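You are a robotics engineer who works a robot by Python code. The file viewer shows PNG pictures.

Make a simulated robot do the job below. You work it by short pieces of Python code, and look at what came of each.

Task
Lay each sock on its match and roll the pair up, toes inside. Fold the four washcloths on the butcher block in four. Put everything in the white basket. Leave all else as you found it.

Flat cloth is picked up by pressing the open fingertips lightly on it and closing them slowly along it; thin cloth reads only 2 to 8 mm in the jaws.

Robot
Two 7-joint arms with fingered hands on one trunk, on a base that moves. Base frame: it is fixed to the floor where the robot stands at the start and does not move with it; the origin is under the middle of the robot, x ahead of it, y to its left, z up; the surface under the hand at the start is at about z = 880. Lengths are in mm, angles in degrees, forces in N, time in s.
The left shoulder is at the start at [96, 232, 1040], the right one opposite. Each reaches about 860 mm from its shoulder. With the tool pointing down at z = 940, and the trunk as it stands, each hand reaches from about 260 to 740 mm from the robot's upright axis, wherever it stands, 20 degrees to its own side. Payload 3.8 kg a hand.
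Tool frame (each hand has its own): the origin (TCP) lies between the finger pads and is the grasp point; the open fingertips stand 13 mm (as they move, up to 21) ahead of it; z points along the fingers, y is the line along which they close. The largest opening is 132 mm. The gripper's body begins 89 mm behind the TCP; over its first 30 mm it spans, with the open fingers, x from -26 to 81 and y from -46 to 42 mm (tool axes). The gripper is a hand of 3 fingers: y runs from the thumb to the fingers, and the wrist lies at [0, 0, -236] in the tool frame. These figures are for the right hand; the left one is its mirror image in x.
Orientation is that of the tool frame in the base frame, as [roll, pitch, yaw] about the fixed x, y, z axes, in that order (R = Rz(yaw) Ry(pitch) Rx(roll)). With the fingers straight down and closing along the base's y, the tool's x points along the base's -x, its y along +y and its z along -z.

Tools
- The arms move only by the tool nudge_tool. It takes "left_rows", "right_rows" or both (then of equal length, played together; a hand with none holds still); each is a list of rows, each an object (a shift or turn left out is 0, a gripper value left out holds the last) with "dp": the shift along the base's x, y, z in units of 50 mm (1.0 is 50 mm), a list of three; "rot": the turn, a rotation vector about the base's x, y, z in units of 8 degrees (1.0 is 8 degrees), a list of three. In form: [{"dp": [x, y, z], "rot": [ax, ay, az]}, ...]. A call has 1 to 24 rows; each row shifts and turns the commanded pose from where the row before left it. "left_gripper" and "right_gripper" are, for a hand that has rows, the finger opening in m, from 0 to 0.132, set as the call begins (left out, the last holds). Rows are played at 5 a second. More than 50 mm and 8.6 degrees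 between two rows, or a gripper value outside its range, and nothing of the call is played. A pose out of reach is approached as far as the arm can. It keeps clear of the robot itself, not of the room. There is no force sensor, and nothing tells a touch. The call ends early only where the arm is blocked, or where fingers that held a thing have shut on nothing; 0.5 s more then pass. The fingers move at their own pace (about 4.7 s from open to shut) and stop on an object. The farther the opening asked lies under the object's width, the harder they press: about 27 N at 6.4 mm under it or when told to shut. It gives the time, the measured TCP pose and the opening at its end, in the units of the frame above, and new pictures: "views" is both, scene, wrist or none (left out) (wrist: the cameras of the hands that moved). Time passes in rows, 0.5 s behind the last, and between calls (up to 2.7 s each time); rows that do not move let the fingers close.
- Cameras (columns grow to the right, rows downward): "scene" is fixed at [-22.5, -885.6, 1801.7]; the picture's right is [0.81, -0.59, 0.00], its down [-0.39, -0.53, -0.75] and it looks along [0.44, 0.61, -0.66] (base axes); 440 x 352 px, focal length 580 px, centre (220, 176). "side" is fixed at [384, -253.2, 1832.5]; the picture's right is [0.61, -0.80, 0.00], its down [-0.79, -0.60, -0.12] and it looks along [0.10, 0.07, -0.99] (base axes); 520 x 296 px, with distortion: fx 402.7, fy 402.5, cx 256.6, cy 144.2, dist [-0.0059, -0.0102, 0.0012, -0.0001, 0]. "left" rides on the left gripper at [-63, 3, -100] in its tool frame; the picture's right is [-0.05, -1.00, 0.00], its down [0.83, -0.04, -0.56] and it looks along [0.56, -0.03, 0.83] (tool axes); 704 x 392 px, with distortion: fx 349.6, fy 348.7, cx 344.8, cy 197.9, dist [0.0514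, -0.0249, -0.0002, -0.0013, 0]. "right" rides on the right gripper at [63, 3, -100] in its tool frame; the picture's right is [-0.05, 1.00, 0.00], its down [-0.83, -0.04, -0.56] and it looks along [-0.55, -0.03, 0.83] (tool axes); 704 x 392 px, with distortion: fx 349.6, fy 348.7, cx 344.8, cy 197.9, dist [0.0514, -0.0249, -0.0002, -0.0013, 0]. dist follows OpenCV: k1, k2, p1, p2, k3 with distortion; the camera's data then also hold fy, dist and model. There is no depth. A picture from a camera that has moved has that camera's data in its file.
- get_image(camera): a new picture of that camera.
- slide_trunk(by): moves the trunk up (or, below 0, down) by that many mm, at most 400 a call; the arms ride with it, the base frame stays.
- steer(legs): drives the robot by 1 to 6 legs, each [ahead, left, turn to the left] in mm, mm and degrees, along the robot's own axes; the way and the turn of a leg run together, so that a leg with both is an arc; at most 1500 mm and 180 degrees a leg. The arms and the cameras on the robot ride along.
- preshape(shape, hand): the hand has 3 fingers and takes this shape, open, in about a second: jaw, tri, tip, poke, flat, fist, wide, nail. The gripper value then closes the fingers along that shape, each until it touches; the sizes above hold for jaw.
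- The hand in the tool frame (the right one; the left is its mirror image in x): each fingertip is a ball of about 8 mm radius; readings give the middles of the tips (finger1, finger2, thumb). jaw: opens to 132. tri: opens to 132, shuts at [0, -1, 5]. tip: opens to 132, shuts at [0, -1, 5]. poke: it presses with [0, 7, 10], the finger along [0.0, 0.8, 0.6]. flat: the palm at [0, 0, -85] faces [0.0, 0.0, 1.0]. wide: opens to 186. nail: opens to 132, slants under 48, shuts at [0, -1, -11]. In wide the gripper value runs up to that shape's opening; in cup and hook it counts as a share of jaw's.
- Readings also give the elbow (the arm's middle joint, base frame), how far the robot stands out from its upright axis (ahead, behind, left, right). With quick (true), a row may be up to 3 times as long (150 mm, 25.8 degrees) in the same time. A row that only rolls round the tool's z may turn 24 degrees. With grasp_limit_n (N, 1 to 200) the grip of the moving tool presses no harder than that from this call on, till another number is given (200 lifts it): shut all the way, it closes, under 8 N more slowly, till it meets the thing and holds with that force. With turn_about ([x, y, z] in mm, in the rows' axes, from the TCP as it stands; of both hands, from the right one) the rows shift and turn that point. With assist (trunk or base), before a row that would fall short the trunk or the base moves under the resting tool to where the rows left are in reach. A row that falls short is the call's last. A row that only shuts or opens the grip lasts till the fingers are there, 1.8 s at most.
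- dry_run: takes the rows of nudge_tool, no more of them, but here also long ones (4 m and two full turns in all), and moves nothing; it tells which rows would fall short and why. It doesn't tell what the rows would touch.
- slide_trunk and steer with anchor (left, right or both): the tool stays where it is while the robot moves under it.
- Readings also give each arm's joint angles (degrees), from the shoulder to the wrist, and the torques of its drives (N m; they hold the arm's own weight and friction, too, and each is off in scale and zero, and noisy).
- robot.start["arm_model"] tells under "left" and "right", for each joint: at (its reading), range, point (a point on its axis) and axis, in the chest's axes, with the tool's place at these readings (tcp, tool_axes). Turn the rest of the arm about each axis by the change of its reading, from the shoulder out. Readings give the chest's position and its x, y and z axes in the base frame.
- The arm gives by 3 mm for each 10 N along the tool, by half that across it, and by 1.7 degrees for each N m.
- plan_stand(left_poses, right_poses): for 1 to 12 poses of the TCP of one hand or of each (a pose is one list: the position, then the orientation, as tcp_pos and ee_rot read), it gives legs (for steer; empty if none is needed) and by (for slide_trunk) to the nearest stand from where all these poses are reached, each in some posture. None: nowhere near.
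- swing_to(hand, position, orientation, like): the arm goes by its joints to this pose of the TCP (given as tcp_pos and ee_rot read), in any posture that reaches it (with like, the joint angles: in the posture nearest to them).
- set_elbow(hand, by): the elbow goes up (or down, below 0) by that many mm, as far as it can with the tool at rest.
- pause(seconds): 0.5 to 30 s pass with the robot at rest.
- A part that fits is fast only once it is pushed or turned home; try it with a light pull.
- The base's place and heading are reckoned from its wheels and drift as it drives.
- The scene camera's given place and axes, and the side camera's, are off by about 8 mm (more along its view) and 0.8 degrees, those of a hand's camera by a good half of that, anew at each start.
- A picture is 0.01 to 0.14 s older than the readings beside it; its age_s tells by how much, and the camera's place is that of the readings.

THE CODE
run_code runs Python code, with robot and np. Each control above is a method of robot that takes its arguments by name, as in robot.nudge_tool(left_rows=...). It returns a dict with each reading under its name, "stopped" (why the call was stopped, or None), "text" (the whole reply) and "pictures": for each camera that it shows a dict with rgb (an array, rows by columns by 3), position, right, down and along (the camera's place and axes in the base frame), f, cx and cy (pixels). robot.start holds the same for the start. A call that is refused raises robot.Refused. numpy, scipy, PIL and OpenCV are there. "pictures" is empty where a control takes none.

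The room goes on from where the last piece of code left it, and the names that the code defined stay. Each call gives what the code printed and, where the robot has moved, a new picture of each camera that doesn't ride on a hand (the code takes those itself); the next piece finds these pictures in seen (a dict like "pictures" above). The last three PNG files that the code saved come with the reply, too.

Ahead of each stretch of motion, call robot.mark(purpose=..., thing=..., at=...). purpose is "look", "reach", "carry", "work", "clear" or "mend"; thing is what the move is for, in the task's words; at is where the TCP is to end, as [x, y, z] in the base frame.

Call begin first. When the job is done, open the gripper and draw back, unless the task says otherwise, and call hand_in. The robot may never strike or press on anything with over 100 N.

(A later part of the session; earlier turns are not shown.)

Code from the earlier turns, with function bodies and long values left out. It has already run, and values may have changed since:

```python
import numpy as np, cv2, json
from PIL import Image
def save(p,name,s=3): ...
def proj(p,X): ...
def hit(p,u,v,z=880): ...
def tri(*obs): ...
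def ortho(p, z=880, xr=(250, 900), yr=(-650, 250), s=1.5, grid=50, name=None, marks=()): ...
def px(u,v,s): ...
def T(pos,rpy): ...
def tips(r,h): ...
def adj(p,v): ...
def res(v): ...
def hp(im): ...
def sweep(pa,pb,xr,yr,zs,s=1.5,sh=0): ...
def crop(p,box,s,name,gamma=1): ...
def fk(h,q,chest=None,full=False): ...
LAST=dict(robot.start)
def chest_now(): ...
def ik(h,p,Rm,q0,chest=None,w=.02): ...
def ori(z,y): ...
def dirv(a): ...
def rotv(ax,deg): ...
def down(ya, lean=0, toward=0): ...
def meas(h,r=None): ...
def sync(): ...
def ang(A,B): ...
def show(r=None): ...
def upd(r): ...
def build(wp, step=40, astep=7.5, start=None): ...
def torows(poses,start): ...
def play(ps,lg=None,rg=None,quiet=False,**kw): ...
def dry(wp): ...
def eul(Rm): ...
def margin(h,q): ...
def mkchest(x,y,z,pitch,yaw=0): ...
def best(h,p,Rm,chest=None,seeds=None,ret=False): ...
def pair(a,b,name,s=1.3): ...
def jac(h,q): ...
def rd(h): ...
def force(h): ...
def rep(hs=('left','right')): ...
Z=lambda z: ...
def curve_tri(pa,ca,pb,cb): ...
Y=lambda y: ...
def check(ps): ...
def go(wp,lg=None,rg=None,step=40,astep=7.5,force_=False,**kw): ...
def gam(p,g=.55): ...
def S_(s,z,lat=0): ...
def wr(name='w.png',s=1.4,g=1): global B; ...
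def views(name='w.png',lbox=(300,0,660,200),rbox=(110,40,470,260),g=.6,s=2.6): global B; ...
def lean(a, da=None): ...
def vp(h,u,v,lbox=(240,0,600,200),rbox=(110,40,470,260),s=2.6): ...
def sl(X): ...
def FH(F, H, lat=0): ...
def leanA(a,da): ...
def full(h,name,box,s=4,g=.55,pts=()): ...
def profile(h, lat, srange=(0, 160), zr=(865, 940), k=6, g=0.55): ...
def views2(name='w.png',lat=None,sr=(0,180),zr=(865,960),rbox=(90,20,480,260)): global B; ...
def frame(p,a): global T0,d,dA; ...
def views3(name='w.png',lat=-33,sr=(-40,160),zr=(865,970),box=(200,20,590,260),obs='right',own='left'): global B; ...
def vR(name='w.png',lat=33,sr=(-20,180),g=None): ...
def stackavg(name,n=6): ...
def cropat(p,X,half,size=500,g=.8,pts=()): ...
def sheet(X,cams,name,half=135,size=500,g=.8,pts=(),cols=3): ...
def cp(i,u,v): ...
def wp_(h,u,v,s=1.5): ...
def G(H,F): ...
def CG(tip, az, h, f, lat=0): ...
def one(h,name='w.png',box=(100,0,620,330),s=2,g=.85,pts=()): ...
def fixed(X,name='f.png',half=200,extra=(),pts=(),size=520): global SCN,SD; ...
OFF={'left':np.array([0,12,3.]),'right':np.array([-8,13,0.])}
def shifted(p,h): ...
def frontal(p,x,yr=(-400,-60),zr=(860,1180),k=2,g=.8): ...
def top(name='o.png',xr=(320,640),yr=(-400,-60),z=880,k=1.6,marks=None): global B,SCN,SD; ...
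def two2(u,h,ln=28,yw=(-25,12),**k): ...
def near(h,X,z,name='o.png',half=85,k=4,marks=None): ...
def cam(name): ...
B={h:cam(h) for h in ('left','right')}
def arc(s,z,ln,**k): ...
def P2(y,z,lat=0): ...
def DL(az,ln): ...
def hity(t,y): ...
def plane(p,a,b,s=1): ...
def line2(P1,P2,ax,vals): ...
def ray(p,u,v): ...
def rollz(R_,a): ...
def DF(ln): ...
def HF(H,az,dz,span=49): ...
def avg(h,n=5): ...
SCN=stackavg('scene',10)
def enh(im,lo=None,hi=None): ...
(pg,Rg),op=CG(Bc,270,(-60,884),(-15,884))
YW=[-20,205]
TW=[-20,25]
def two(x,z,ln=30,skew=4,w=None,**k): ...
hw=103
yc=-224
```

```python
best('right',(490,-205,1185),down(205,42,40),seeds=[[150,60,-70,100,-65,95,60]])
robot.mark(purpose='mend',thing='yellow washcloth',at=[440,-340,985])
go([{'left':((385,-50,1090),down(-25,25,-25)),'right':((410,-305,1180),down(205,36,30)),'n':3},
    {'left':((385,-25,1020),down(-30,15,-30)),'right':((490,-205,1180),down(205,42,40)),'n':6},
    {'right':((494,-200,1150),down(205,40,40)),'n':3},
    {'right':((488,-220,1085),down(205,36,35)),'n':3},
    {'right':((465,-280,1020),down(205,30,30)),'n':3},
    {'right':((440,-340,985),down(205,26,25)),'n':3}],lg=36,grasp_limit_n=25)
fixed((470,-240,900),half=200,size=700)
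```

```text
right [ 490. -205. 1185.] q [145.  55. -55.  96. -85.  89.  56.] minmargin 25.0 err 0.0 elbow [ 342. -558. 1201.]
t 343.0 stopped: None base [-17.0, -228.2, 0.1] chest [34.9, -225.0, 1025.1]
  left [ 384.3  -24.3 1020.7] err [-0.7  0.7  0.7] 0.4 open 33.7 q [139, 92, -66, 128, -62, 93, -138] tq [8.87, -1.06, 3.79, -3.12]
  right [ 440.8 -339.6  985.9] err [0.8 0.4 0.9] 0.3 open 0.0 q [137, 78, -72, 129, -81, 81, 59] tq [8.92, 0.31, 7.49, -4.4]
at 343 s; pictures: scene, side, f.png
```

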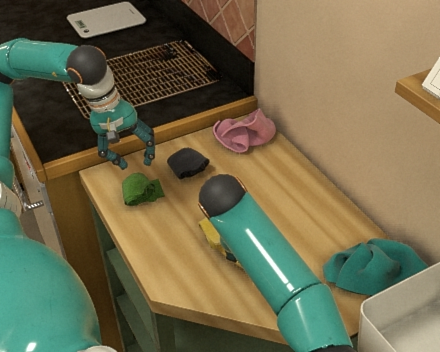

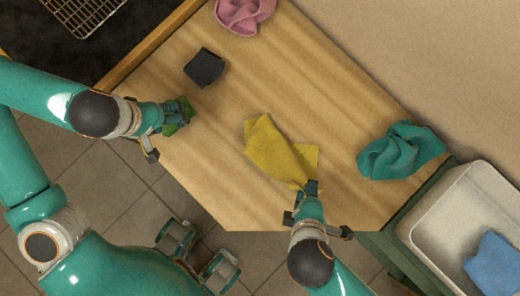

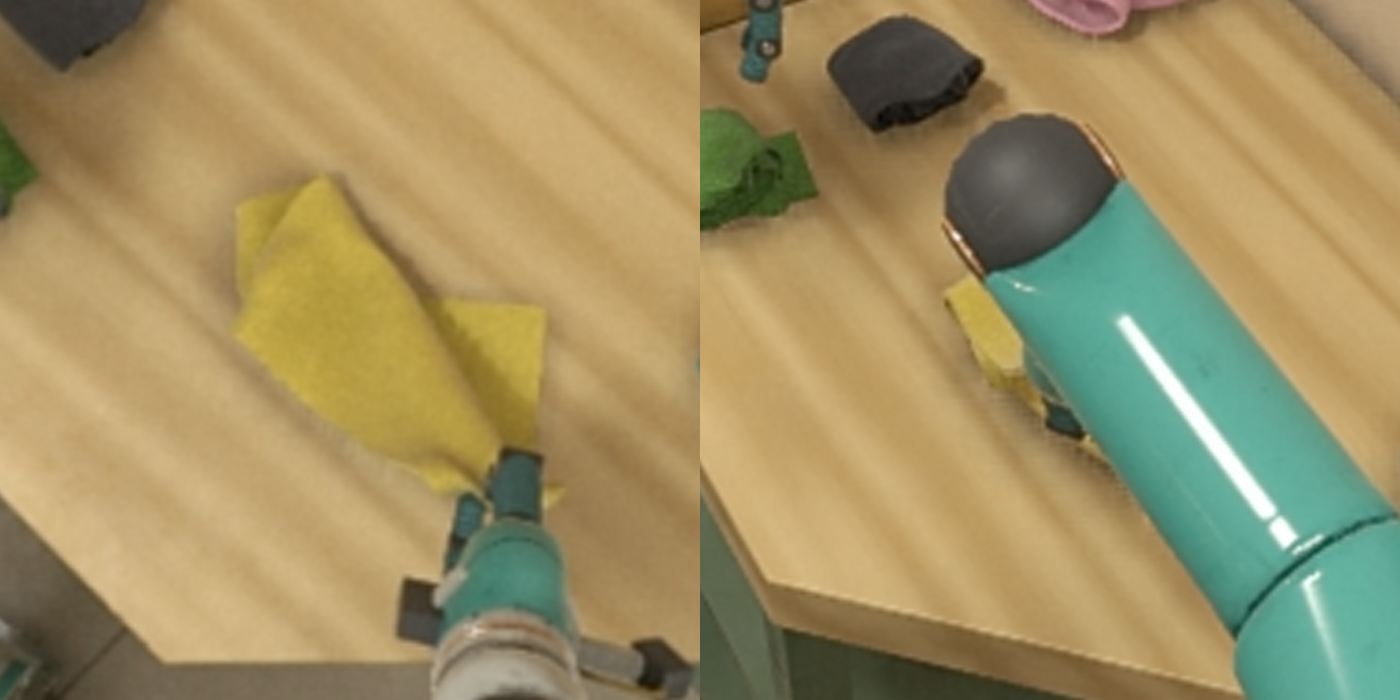

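```python
avg('right');SD=stackavg('side',8)
full('right','w.png',(0,0,704,392),1.8,.8)
Image.fromarray(np.hstack([ortho(q,884,(380,600),(-340,-90),3,grid=20) for q in (SD,shifted(B['right'],'right'))])).save('a.png')
```

```text
at 343 s; pictures: w.png, a.png
```

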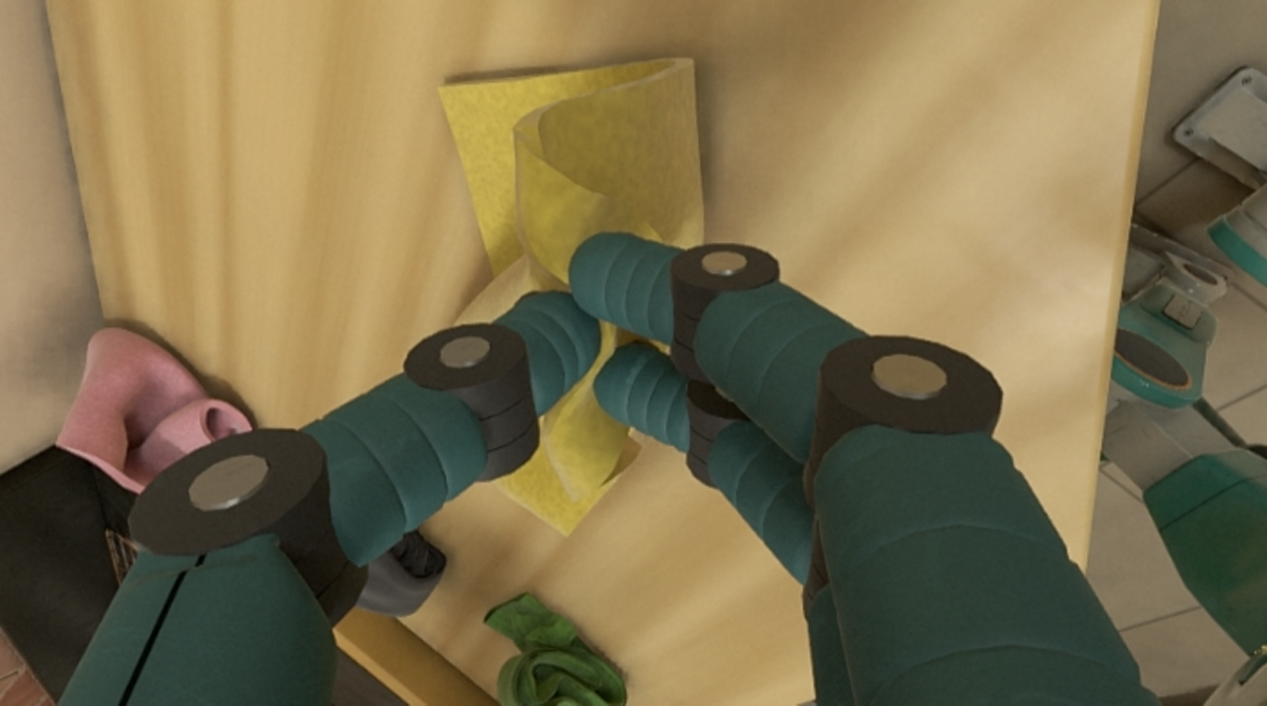

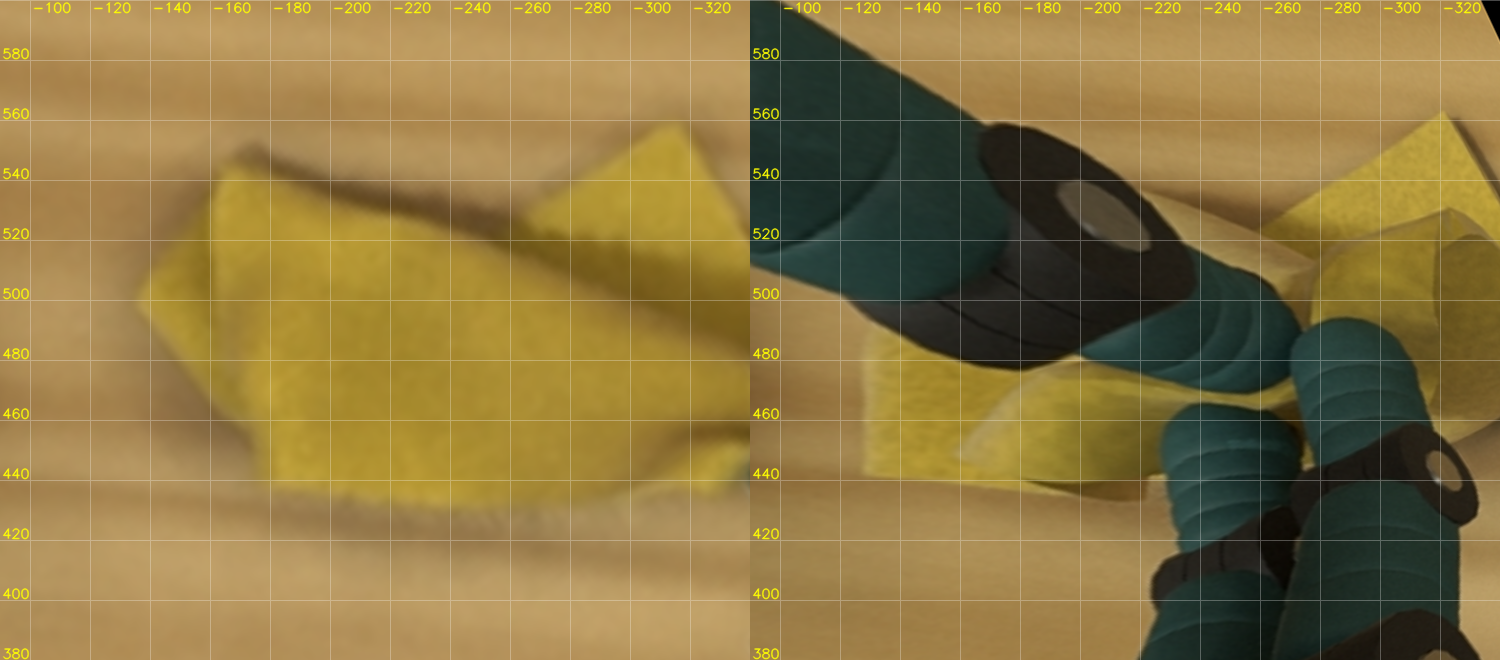

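```python
pr=shifted(B['right'],'right')
u,v=proj(SD,(437,-177,884))
X,e=tri((SD,u,v),(pr,567/1.8,536/1.8));print(X.round(),e)
Aw=X
pH=Aw+OFF['left']+dirv(125)*22+Z(12);RH=down(-55,46,-55)
best('left',pH,RH,seeds=[[130,80,-70,125,-65,80,-130]]);best('left',Aw+OFF['left']+dirv(-50)*25,RH,seeds=[[130,80,-70,125,-65,80,-130]])
```

```text
[ 437. -180.  916.] [2.002432264034429, 2.0024322640345034]
left [ 425. -150.  931.] q [  87.   80.  -33.  142.  -99.   63. -148.] minmargin 2.0 err 0.0 elbow [ 270.  274. 1022.]
left [ 453. -187.  919.] q [ 105.   77.  -58.  136. -105.   55. -142.] minmargin 8.0 err 0.0 elbow [ 302.  245. 1057.]
at 343 s; pictures: none, as the robot has not moved
```

```python
RH=down(-68,46,-68);Al=Aw+OFF['left']
pH=Al+dirv(120)*24+Z(8)
best('left',pH,RH,seeds=[[130,80,-70,125,-65,80,-130]])
robot.mark(purpose='mend',thing='yellow washcloth',at=list(pH))
go([{'left':((415,-105,975),down(-55,35,-55))},{'left':(pH,RH),'n':3}])
print(tips(LAST,'left').round())
wr('w.png',1.5,.8)
fixed((450,-180,900),half=120,size=600)
```

```text
left [ 425. -147.  927.] q [  75.   71.  -18.  135.  -89.   70. -171.] minmargin 1.0 err 0.0 elbow [273. 264. 959.]
t 347.3 stopped: stopped in row 8 (left hand): the arm was blocked; the commanded pose is now the measured one base [-17.0, -228.3, 0.1] chest [35.3, -225.2, 1023.6]
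  left [ 424.4 -139.5  935. ] err [-0.9  7.3  8.2] 2.4 open 33.7 q [79, 76, -22, 135, -86, 68, -169] tq [9.33, 6.31, 4.89, -1.05]
  right [ 441.2 -339.3  986.1] err [1.2 0.7 1.1] 0.3 open 0.0 q [138, 78, -72, 129, -81, 82, 59] tq [8.55, 0.59, 7.56, -3.97]
time_s: 347.3
left_tcp_pos: [424.4, -139.5, 935.0]
left_ee_rot: [135.6, -0.2, 23.8]
left_opening: 33.7
left_shape: jaw
left_fingertips: [[-11.2, 25.0, 6.3], [11.9, 25.6, 5.3], [-0.4, -27.1, 4.8]]
left_joint angles: [79.3, 76.4, -22.0, 135.1, -86.4, 67.8, -169.0]
left_joint torques: [9.33, 6.31, 4.89, -1.05, -0.29, -0.78, -0.05]
left_elbow: [267.9, 272.9, 989.0]
right_tcp_pos: [441.2, -339.3, 986.1]
right_ee_rot: [-154.1, -0.2, -64.8]
right_opening: 0.0
right_shape: jaw
right_fingertips: [[12.3, 2.7, 4.5], [-11.4, 6.9, 5.1], [0.5, -7.8, 4.5]]
right_joint angles: [137.5, 78.2, -71.5, 129.0, -81.
Traceback (most recent call last):
  File "code140", line 6, in <module>
    go([{'left':((415,-105,975),down(-55,35,-55))},{'left':(pH,RH),'n':3}])
    ~~^^^^^^^^^^^^^^^^^^^^^^^^^^^^^^^^^^^^^^^^^^^^^^^^^^^^^^^^^^^^^^^^^^^^^
  File "code18", line 15, in go
    return play(ps,lg,rg,**kw)
  File "code6", line 79, in play
    show();print(r['text'][:600]);sync();raise RuntimeError('stopped')
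                                         ^^^^^^^^^^^^^^^^^^^^^^^^^^^^^
RuntimeError: stopped
at 347 s; pictures: scene, side
```

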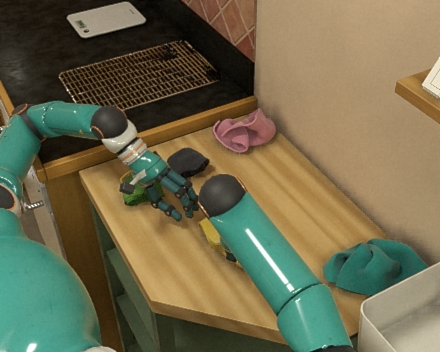

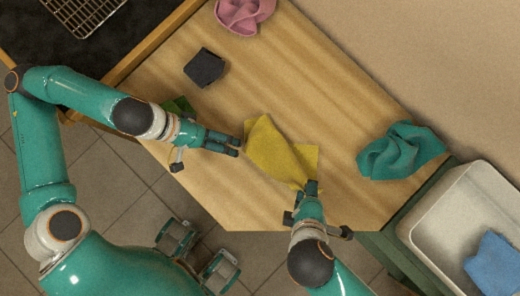

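```python
robot.mark(purpose='mend',thing='yellow washcloth',at=list(meas('left')[0]))
r=upd(robot.set_elbow(hand='left',by=70));sync();show();print(r['left_elbow'])
wr('w.png',1.5,.8)
fixed((450,-180,900),half=120,size=600)
Image.fromarray(np.hstack([cv2.resize(SD['rgb'],None,fx=1.8,fy=1.8,interpolation=cv2.INTER_CUBIC)[:532], cv2.resize(SCN['rgb'],None,fx=1.512,fy=1.512,interpolation=cv2.INTER_CUBIC)[:532]])).save('a.png')
```

```text
t 348.3 stopped: None base [-17.0, -228.2, 0.1] chest [35.1, -225.3, 1023.6]
  left [ 424.1 -139.8  935.4] err [0. 0. 0.] 0.0 open 33.7 q [94, 88, -42, 136, -82, 54, -170] tq [8.91, 5.35, 4.86, -1.37]
  right [ 440.8 -339.1  986.3] err [0. 0. 0.] 0.0 open 0.0 q [138, 78, -72, 129, -81, 82, 59] tq [8.22, 0.65, 7.28, -3.68]
[248.9, 285.9, 1054.9]
at 348 s; pictures: scene, side, w.png, f.png, a.png
```

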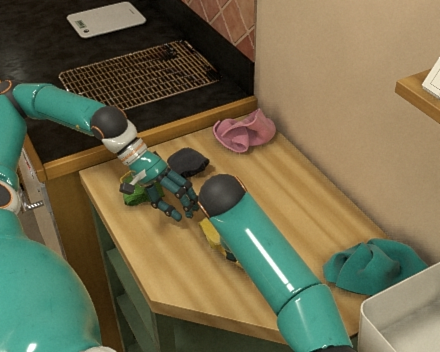

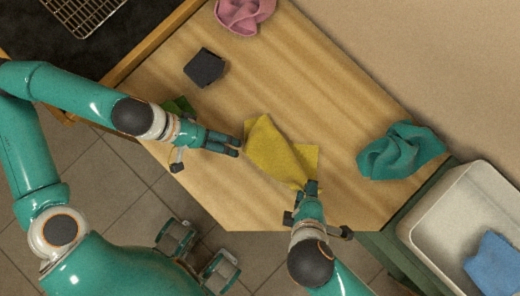

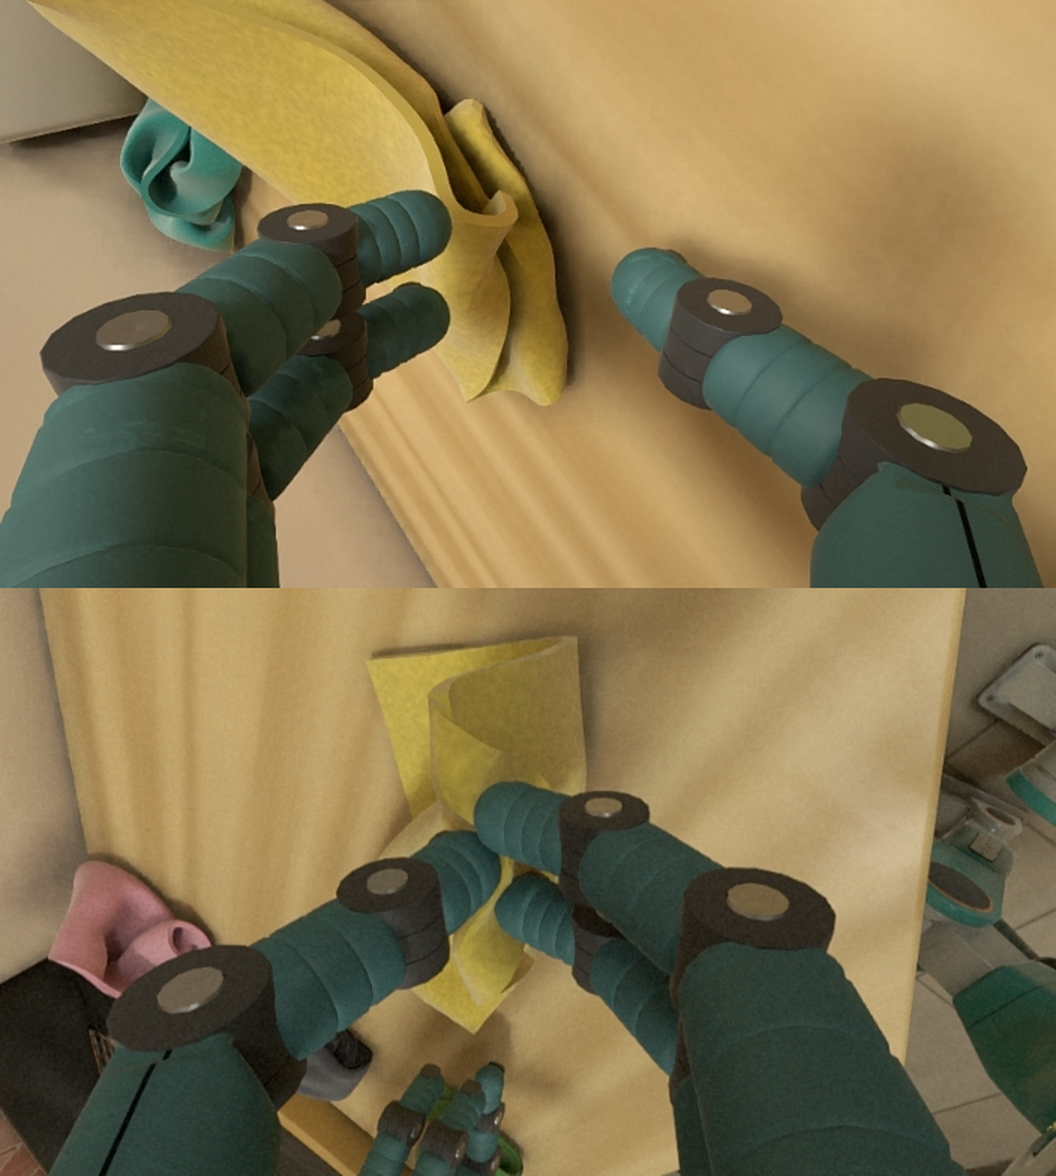

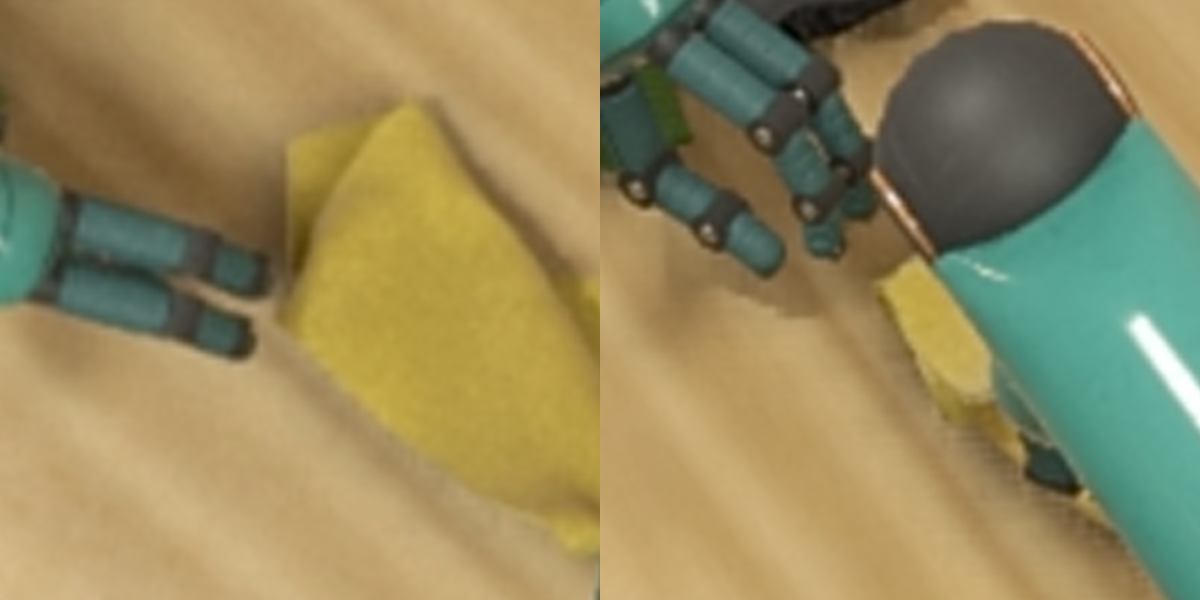

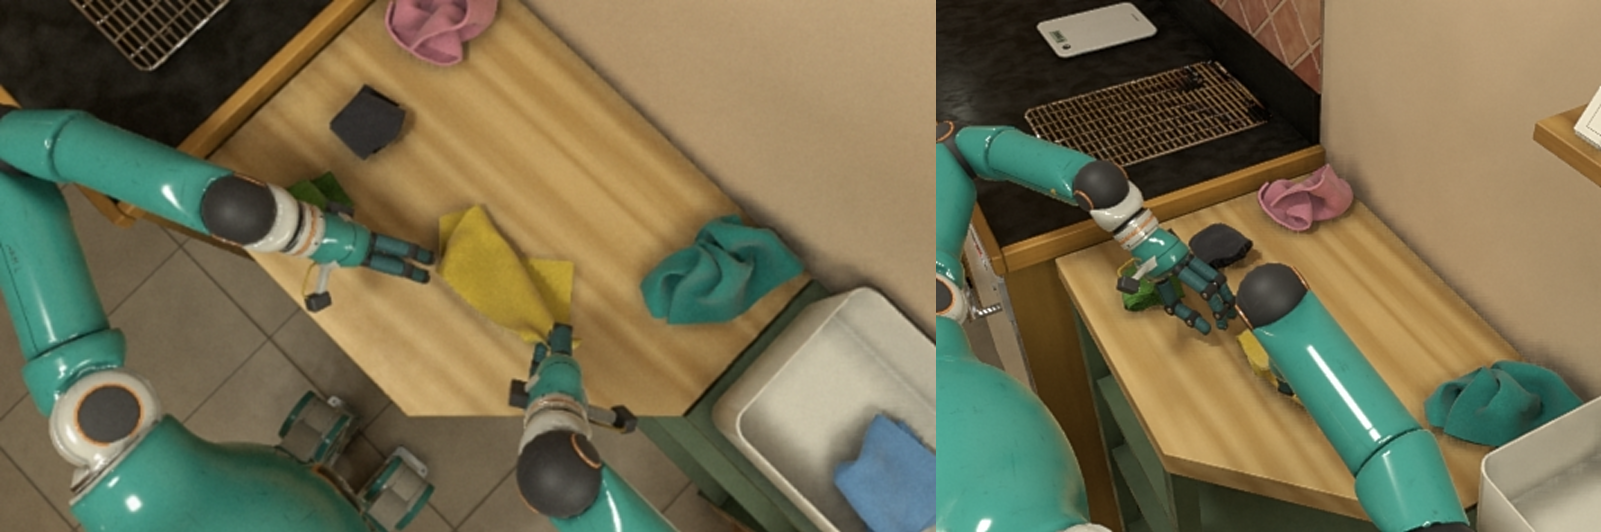

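```python
avg('left');full('left','a.png',(230,20,430,290),4.5,.8)
pl=B['left']
for nm,(u,v) in {'tip':(517,212),'under':(497,193),'edge':(440,185),'fold':(478,100)}.items():
    print(nm,[hit(pl,u/1.5,v/1.5,z).round() for z in (885,900,915,925)])
```

```text
tip [array([ 462., -183.,  885.]), array([ 447., -174.,  900.]), array([ 433., -165.,  915.]), array([ 423., -159.,  925.])]
under [array([ 462., -194.,  885.]), array([ 448., -184.,  900.]), array([ 433., -174.,  915.]), array([ 424., -167.,  925.])]
edge [array([ 483., -222.,  885.]), array([ 466., -208.,  900.]), array([ 449., -195.,  915.]), array([ 438., -185.,  925.])]
fold [array([ 439., -216.,  885.]), array([ 427., -203.,  900.]), array([ 415., -190.,  915.]), array([ 408., -182.,  925.])]
at 348 s; pictures: a.png
```

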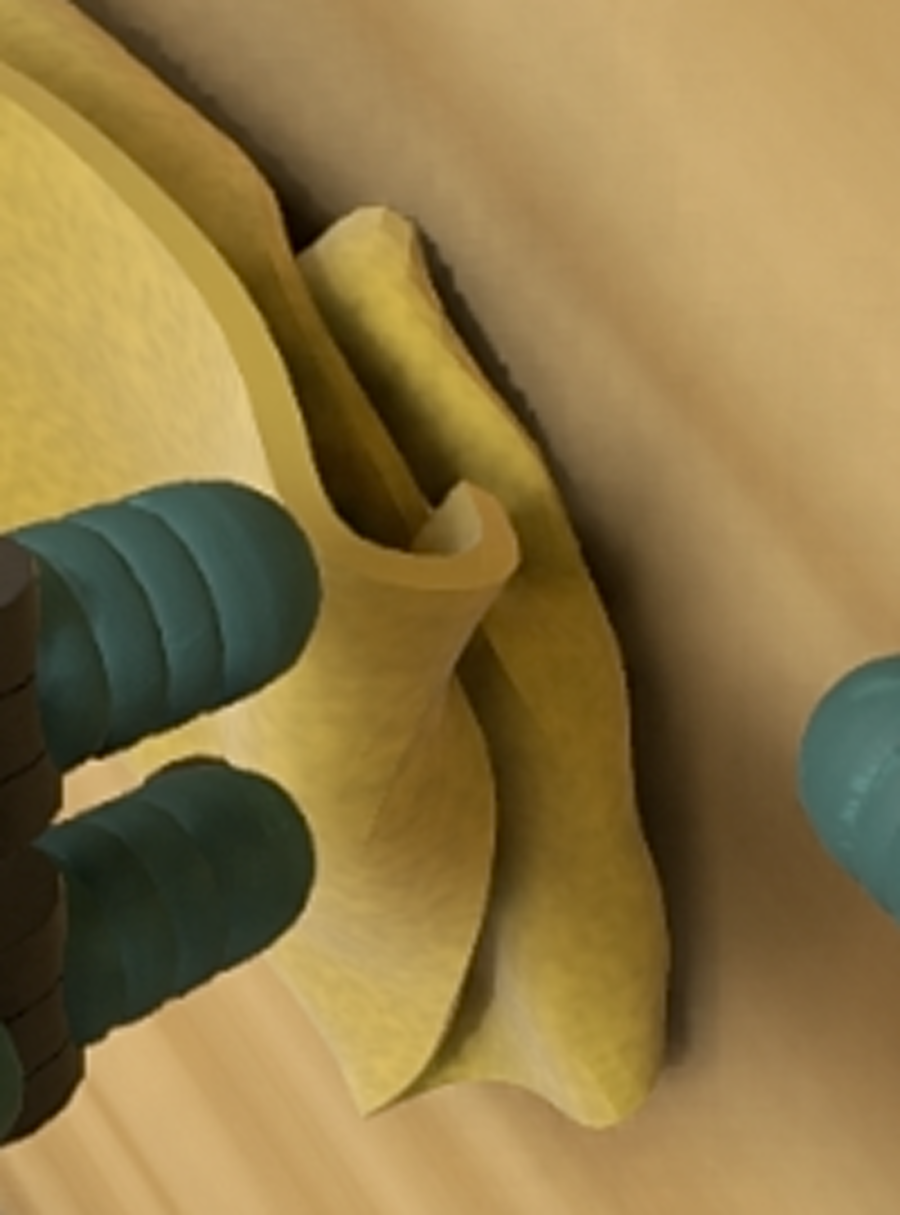

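```python
RH=down(-50,44,-50);pg=np.array([450,-182,921.])
def elb(h,p,R_):
    q=best(h,p,R_,seeds=[LAST[h+'_joint angles']]);return q
elb('left',pg,RH)
robot.mark(purpose='mend',thing='yellow washcloth',at=list(pg))
go([{'left':((428,-150,928),RH),'n':5},{'left':((434,-162,921),RH),'n':1},{'left':(pg,RH),'n':2}],lg=50,grasp_limit_n=200)
print(tips(LAST,'left').round(),LAST['left_elbow'])
one('left','w.png',(0,0,704,392),1.8,.8)
```

```text
left [ 450. -182.  921.] q [ 102.   73.  -50.  138. -107.   65. -136.] minmargin 6.0 err 0.0 elbow [ 313.  236. 1038.]
t 350.3 stopped: None base [-17.0, -228.2, 0.1] chest [35.5, -225.4, 1023.6]
  left [ 450.2 -182.3  920.5] err [ 0.2 -0.3 -0.5] 0.4 open 47.6 q [101, 73, -48, 138, -107, 66, -137] tq [11.49, 4.34, 4.83, -0.93]
  right [ 441.2 -339.3  985.9] err [ 0.4 -0.2 -0.4] 0.0 open 0.0 q [138, 78, -72, 129, -81, 82, 59] tq [8.59, 0.8, 7.57, -3.97]
[[ 458. -212.  938.]
 [ 477. -195.  940.]
 [ 436. -166.  893.]] [315.2, 235.0, 1031.9]
at 350 s; pictures: scene, side, w.png
```

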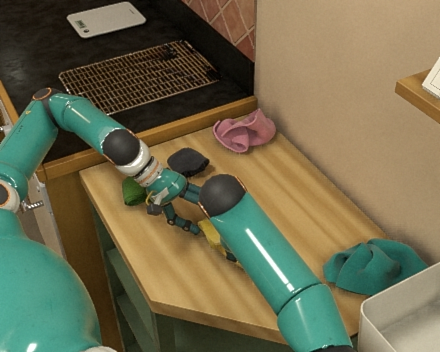

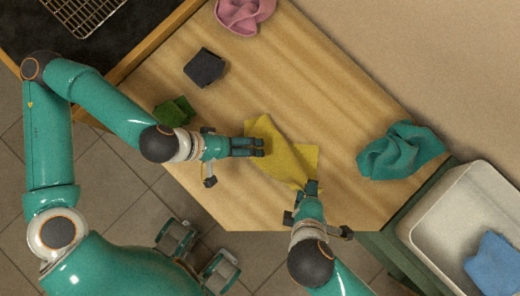

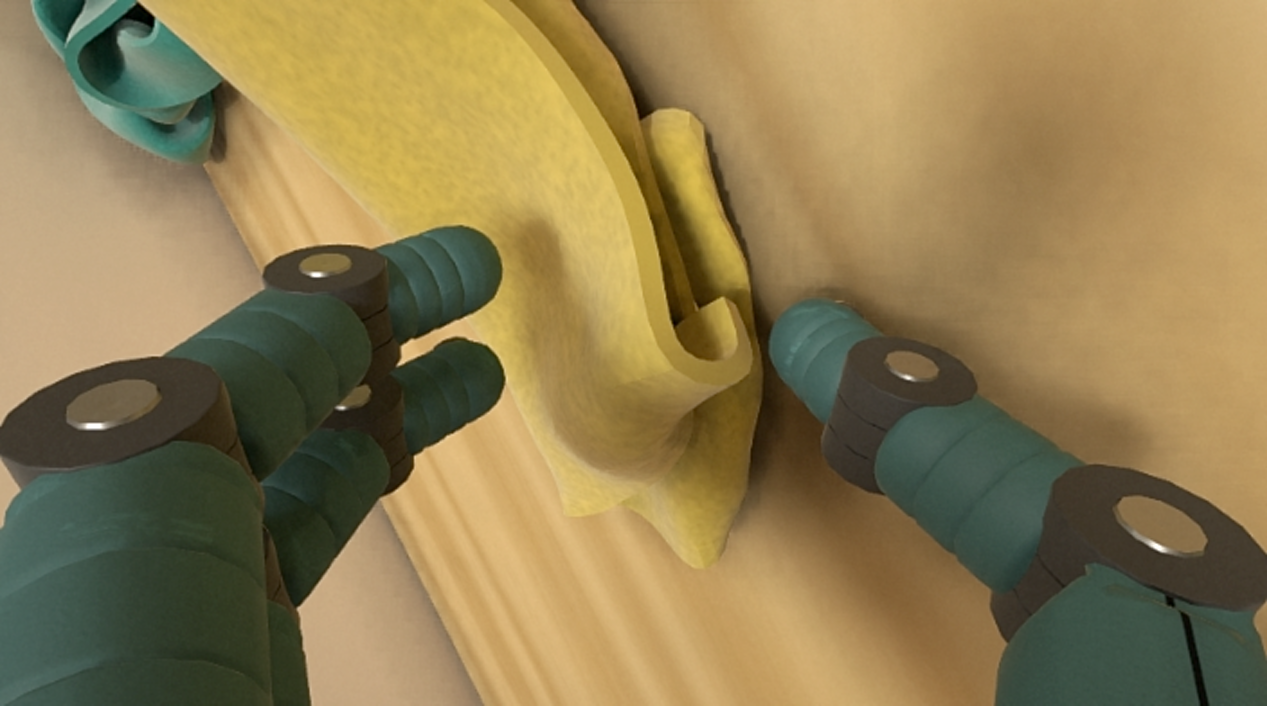

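```python
p2=B['left'];pt,Rt=meas('left')
for nm,a,b in [('tip',(333.3,127.3),(724/1.8,297/1.8)),('apex',(230+500/4.5,20+585/4.5),(735/1.8,383/1.8)),('fold',(230+380/4.5,20+208/4.5),(680/1.8,109/1.8))]:
    X,e=tri((pl,*a),(p2,*b));print(nm,X.round(),np.round(e,1),'tool',((X-pt)@Rt).round())
```

```text
tip [ 444. -182.  902.] [0.3 0.3] tool [ -4. -16.  11.]
apex [ 442. -167.  912.] [1.1 1.1] tool [  4. -18.  -6.]
fold [ 445. -224.  879.] [0. 0.] tool [-31.  -8.  50.]
at 350 s; pictures: none, as the robot has not moved
```

```python
p1=pg+dirv(-50)*11+Rt[:,0]*6-Z(2)
go([{'left':(p1,RH),'n':2}],quiet=True)
go([{'left':(p1,RH),'n':3},{'left':(p1-Z(4),RH),'n':7}],lg=0,grasp_limit_n=25)
print(np.round(LAST['left_fingertips'],1))
one('left','w.png',(0,0,704,392),1.8,.8)
```

```text
t 355.6 stopped: None base [-17.0, -228.2, 0.1] chest [35.3, -225.2, 1023.6]
  left [ 462.2 -185.9  914.5] err [ 0.5  0.7 -0.5] 0.3 open 0.0 q [100, 71, -49, 135, -108, 66, -138] tq [11.24, 4.27, 4.9, -0.69]
  right [ 441.  -339.1  985.9] err [ 0.2  0.  -0.4] 0.0 open 0.0 q [137, 78, -72, 129, -81, 82, 59] tq [8.64, 0.62, 7.48, -4.1]
[[-11.9   6.9   4.9]
 [ 11.5   8.4   6.1]
 [ -0.3 -11.    5.5]]
at 356 s; pictures: scene, side, w.png
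```

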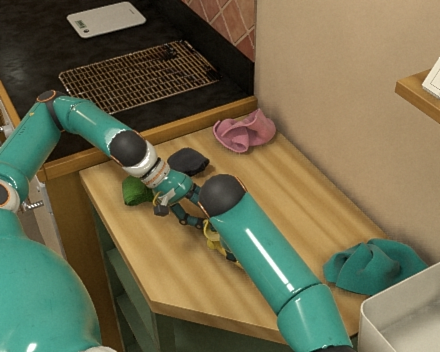

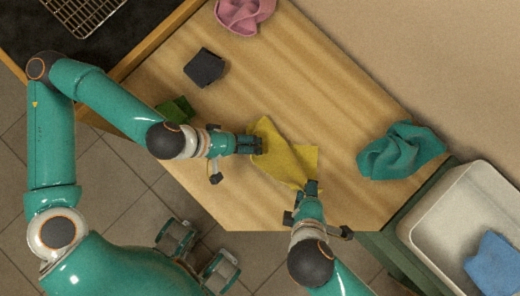

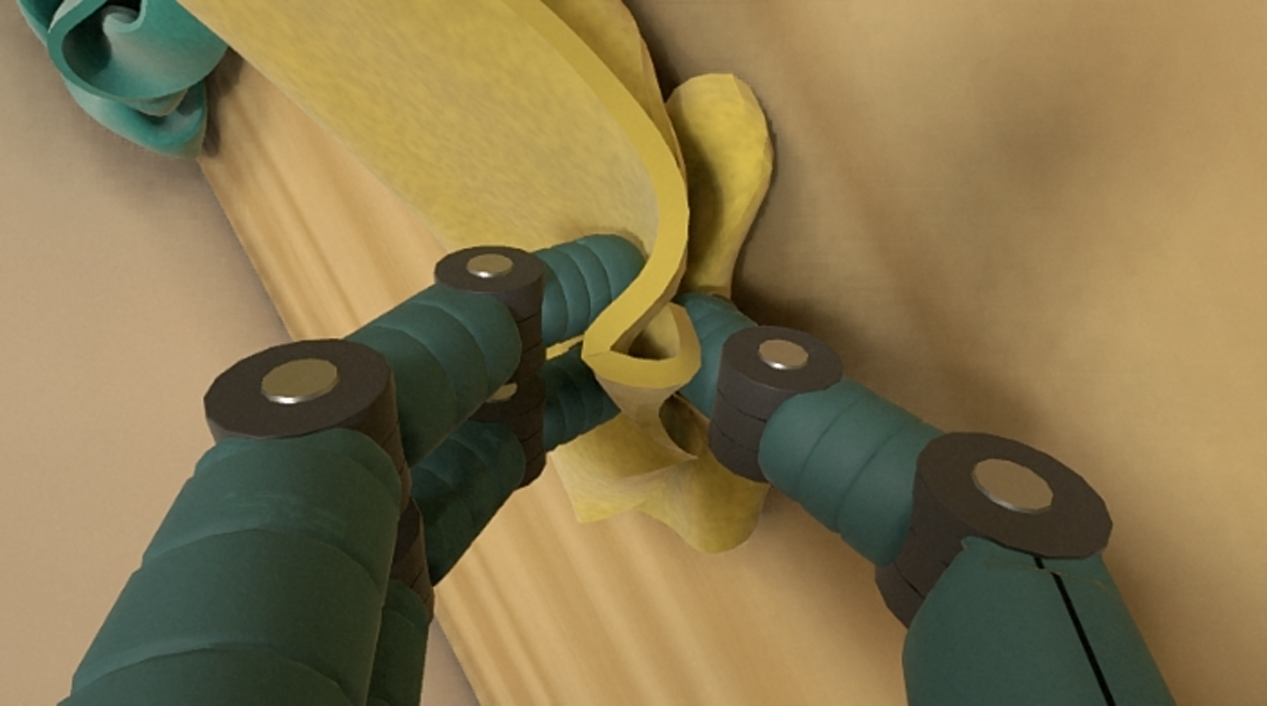

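```python
YW=[-32,205];TW=[-32,25];hw=87;yc=-242
robot.mark(purpose='work',thing='yellow washcloth',at=[416,-329,1135])
go([{'left':((458,-180,950),down(-47,42,-47)),'right':((440,-338,1000),None),'n':2},{'left':((445,-165,1040),down(-40,36,-40)),'right':((432,-334,1055),down(205,28,25))},two(420,1135)],step=32)
print(np.round(LAST['left_fingertips'],1),np.round(LAST['right_fingertips'],1),LAST['left_elbow'])
fixed((430,-250,1030),half=200,size=700)
wr('w.png',1.2,.8)
```

```text
t 357.9 stopped: None base [-17.1, -228.2, 0.1] chest [34.8, -225.2, 1024.3]
  left [ 424.  -155.  1137.5] err [ 0.   0.  -0.5] 0.0 open 0.0 q [141, 64, -48, 111, -74, 102, -126] tq [11.13, 1.98, 3.91, -2.76]
  right [ 415.5 -329.  1135.2] err [-0.5  0.   0.2] 0.4 open 0.0 q [152, 74, -64, 114, -68, 95, 56] tq [7.41, -0.51, 5.98, -5.42]
[[-11.7   6.    4.6]
 [ 12.    7.5   6.5]
 [ -0.3 -11.    5.5]] [[ 12.3   2.7   4.5]
 [-11.4   6.9   5.1]
 [  0.5  -7.8   4.5]] [326.1, 160.9, 1182.9]
at 358 s; pictures: scene, side, f.png, w.png
```

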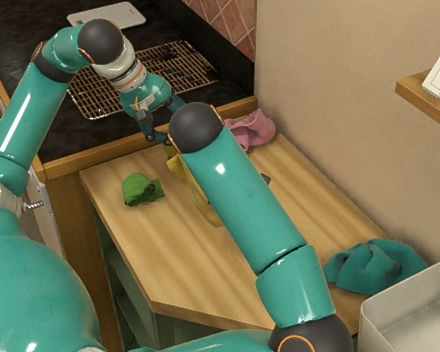

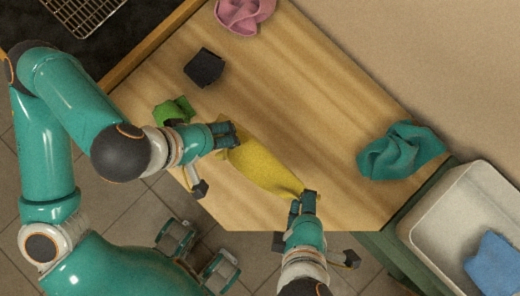

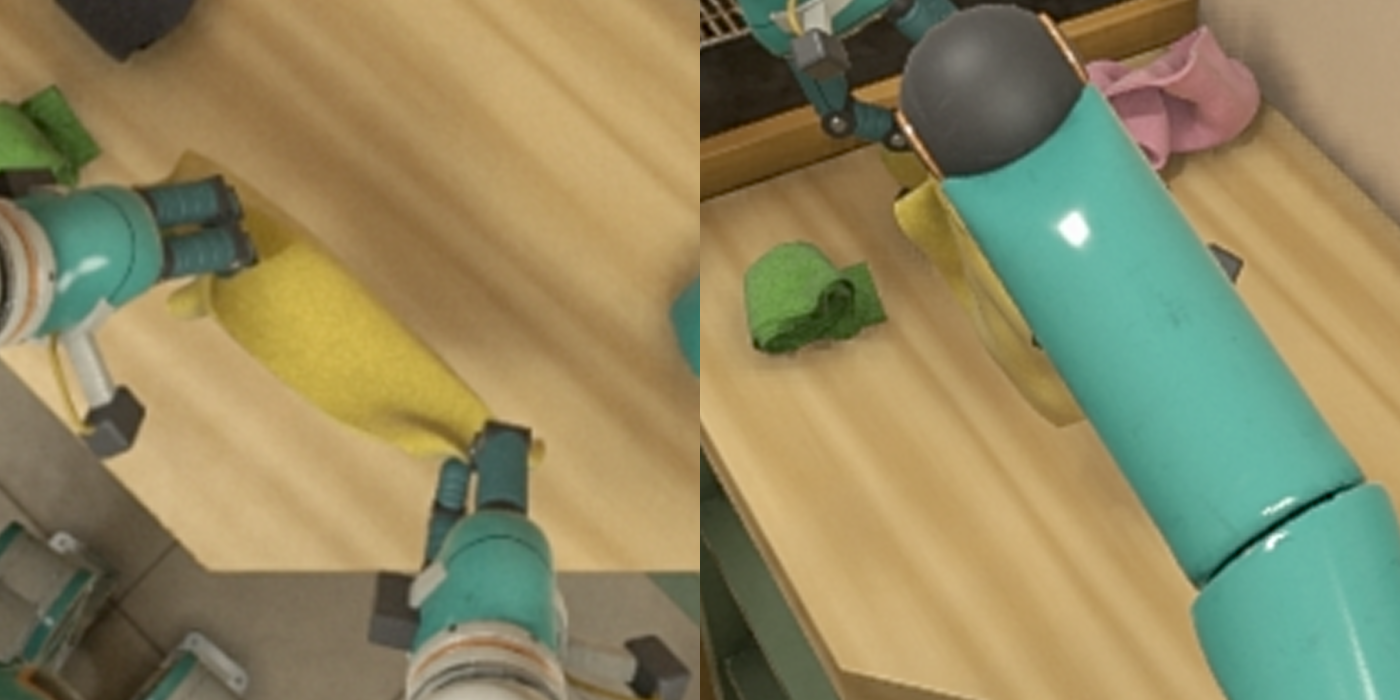

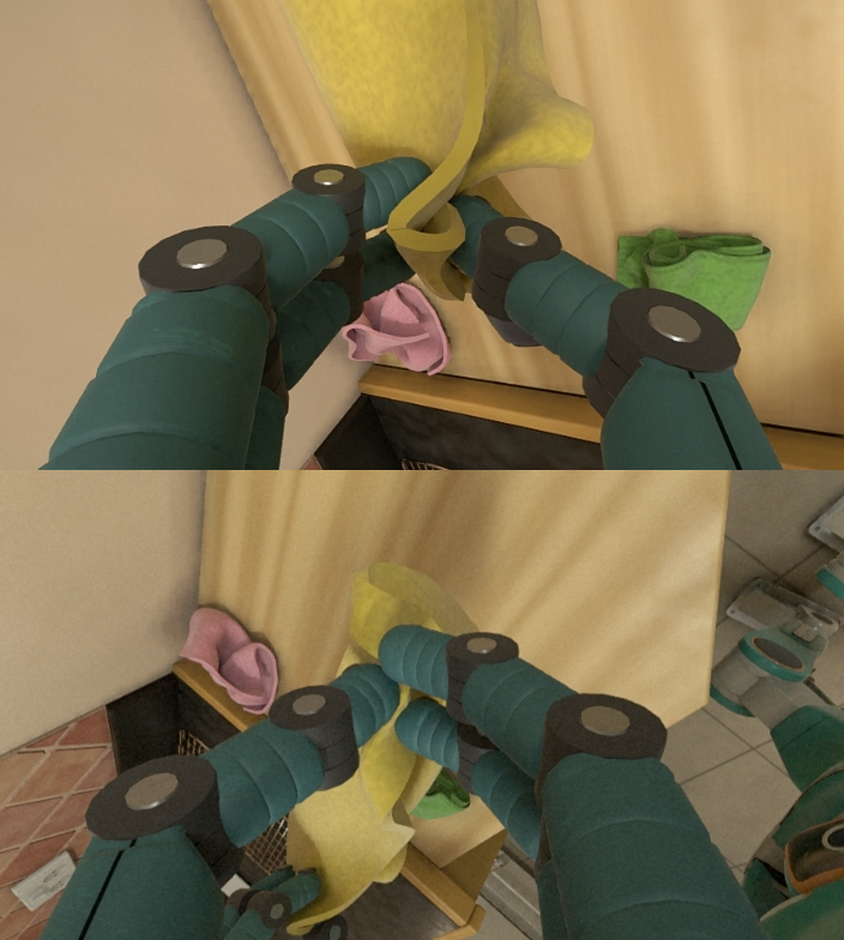

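```python
avg('left');avg('right');SD=stackavg('side',6);SCN=stackavg('scene',6)
a=full('left',None,(200,0,520,300),2.8,.75);b=full('right',None,(190,60,440,392),2.53,.75)
Image.fromarray(np.hstack([a[:838],b[:838]])).save('a.png')
tl=meas('left')[0]-OFF['left'];tr=meas('right')[0]-OFF['right']
pts=[tl+np.array([0,35,-d]) for d in (0,100,210)]+[tr+np.array([0,-30,-d]) for d in (0,100,210)]
sheet((430,-220,1040),[SD,SCN],'f.png',half=150,size=800,pts=pts,cols=2)
```

```text
at 358 s; pictures: a.png, f.png
```

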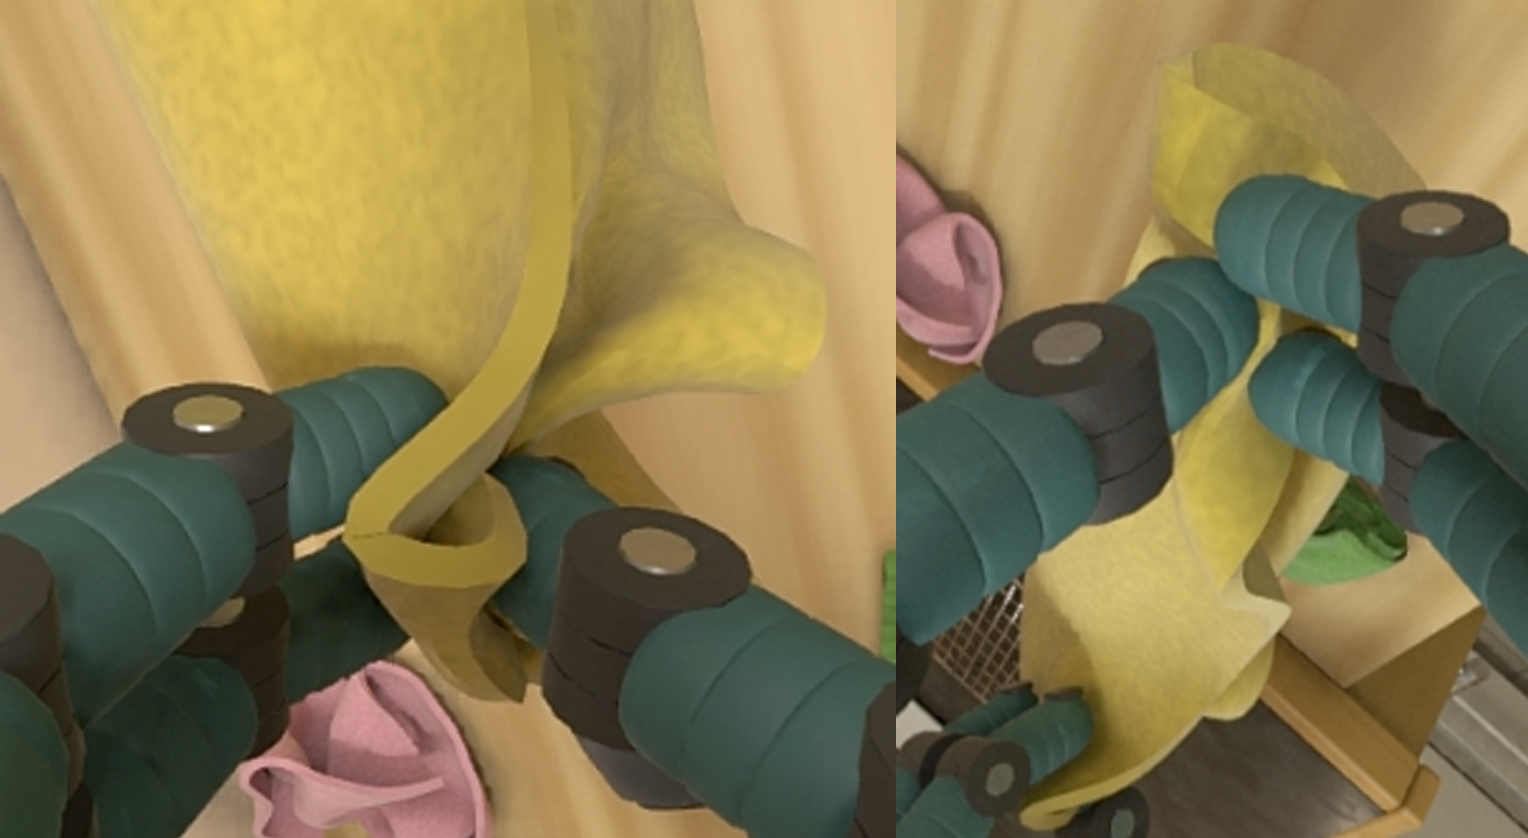

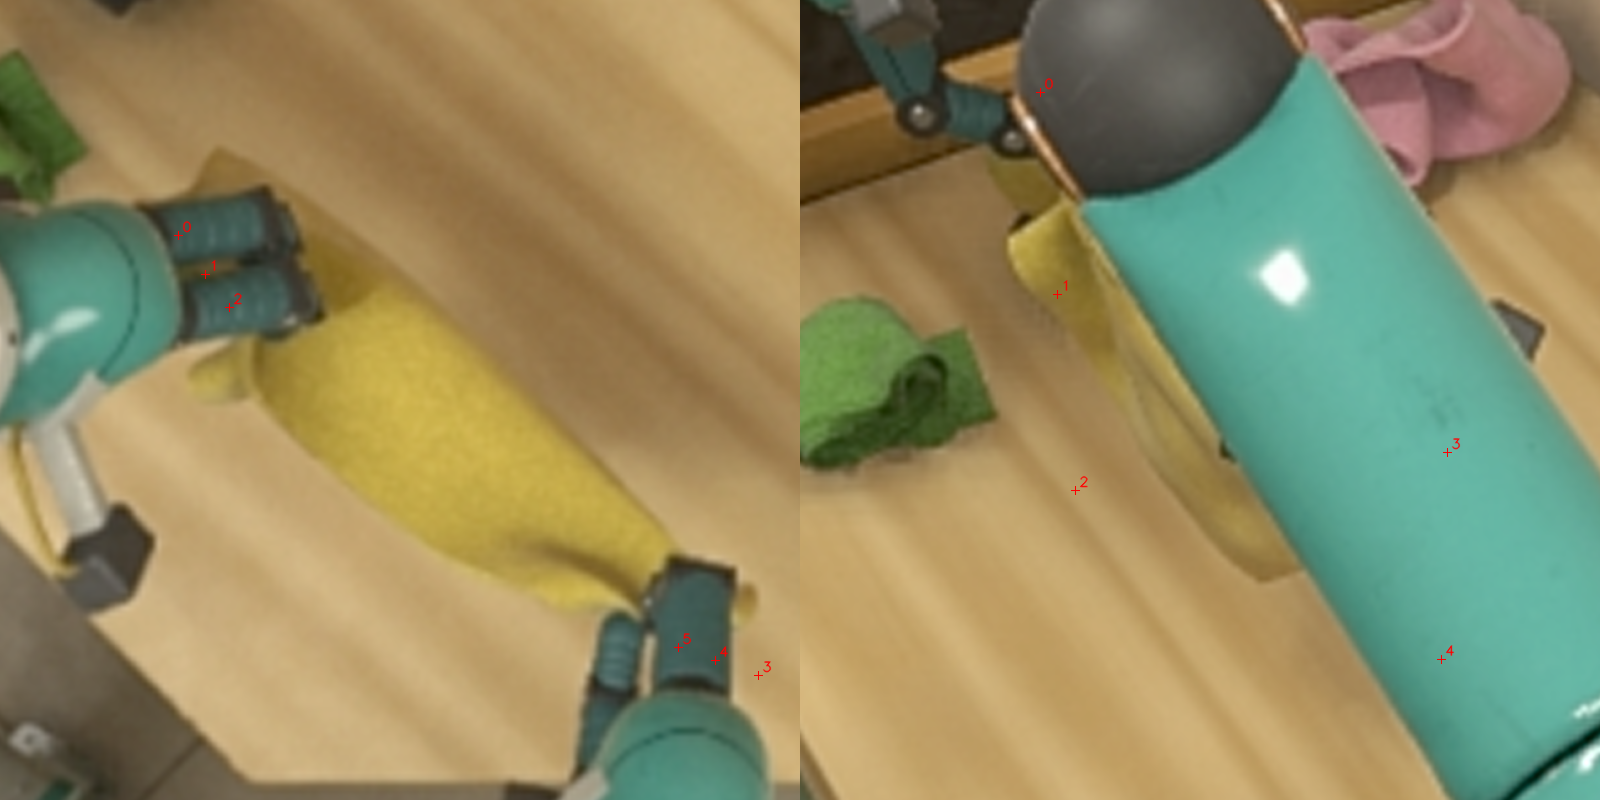

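```python
def pr_(x,y,z,ln,yr=222,yl=-8,ll=None,**k):
    return dict({'right':((x,y,z),down(yr,ln,35)),'left':((x-78,y+147,z+3),down(yl,ln if ll is None else ll,-20))},**k)
wp=[pr_(545,-255,1125,32,n=5),pr_(540,-258,1085,30,n=3),pr_(495,-295,1020,26,ll=22,n=3),pr_(428,-348,972,22,ll=12,n=4)]
for w in wp:
    for h in ('left','right'): elb(h,*w[h])
robot.mark(purpose='mend',thing='yellow washcloth',at=[428,-348,972])
go(wp,step=32)
fixed((470,-240,900),half=200,size=700)
wr('w.png',1.2,.8)
```

```text
left [ 467. -108. 1128.] q [ 146.   73.  -62.  111.  -77.   96. -113.] minmargin 19.0 err 0.0 elbow [ 291.  196. 1195.]
right [ 545. -255. 1125.] q [143.  58. -64.  90. -81.  89.  27.] minmargin 26.0 err 0.0 elbow [ 342. -573. 1188.]
left [ 462. -111. 1088.] q [ 143.   74.  -63.  116.  -78.   93. -110.] minmargin 22.0 err 0.0 elbow [ 295.  202. 1183.]
right [ 540. -258. 1085.] q [140.  59. -66.  95. -82.  86.  30.] minmargin 29.0 err 0.0 elbow [ 345. -584. 1175.]
left [ 417. -148. 1023.] q [142.  68. -67. 123. -75.  91. -98.] minmargin 21.0 err 0.0 elbow [ 318.  175. 1181.]
right [ 495. -295. 1020.] q [135.  68. -67. 112. -81.  84.  36.] minmargin 31.0 err 0.0 elbow [ 328. -631. 1153.]
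left [ 350. -201.  975.] q [143.  55. -70. 125. -70.  90. -84.] minmargin 19.0 err 0.0 elbow [ 350.  110. 1184.]
right [ 428. -348.  972.] q [129.  80. -64. 129. -78.  83.  40.] minmargin 15.0 err 0.0 elbow [ 290. -685. 1134.]
t 361.8 stopped: None base [-17.0, -228.2, 0.1] chest [35.0, -225.3, 1023.8]
  left [ 350.1 -200.5  974. ] err [ 0.1  0.5 -1. ] 0.2 open 0.0 q [135, 52, -60, 125, -73, 98, -82] tq [11.74, 2.92, 4.73, -2.15]
  right [ 427.1 -348.4  971.7] err [-0.9 -0.4 -0.3] 0.3 open 0.0 q [132, 81, -68, 129, -77, 81, 40] tq [8.3, 0.76, 7.29, -4.5]
at 362 s; pictures: scene, side, f.png, w.png
```

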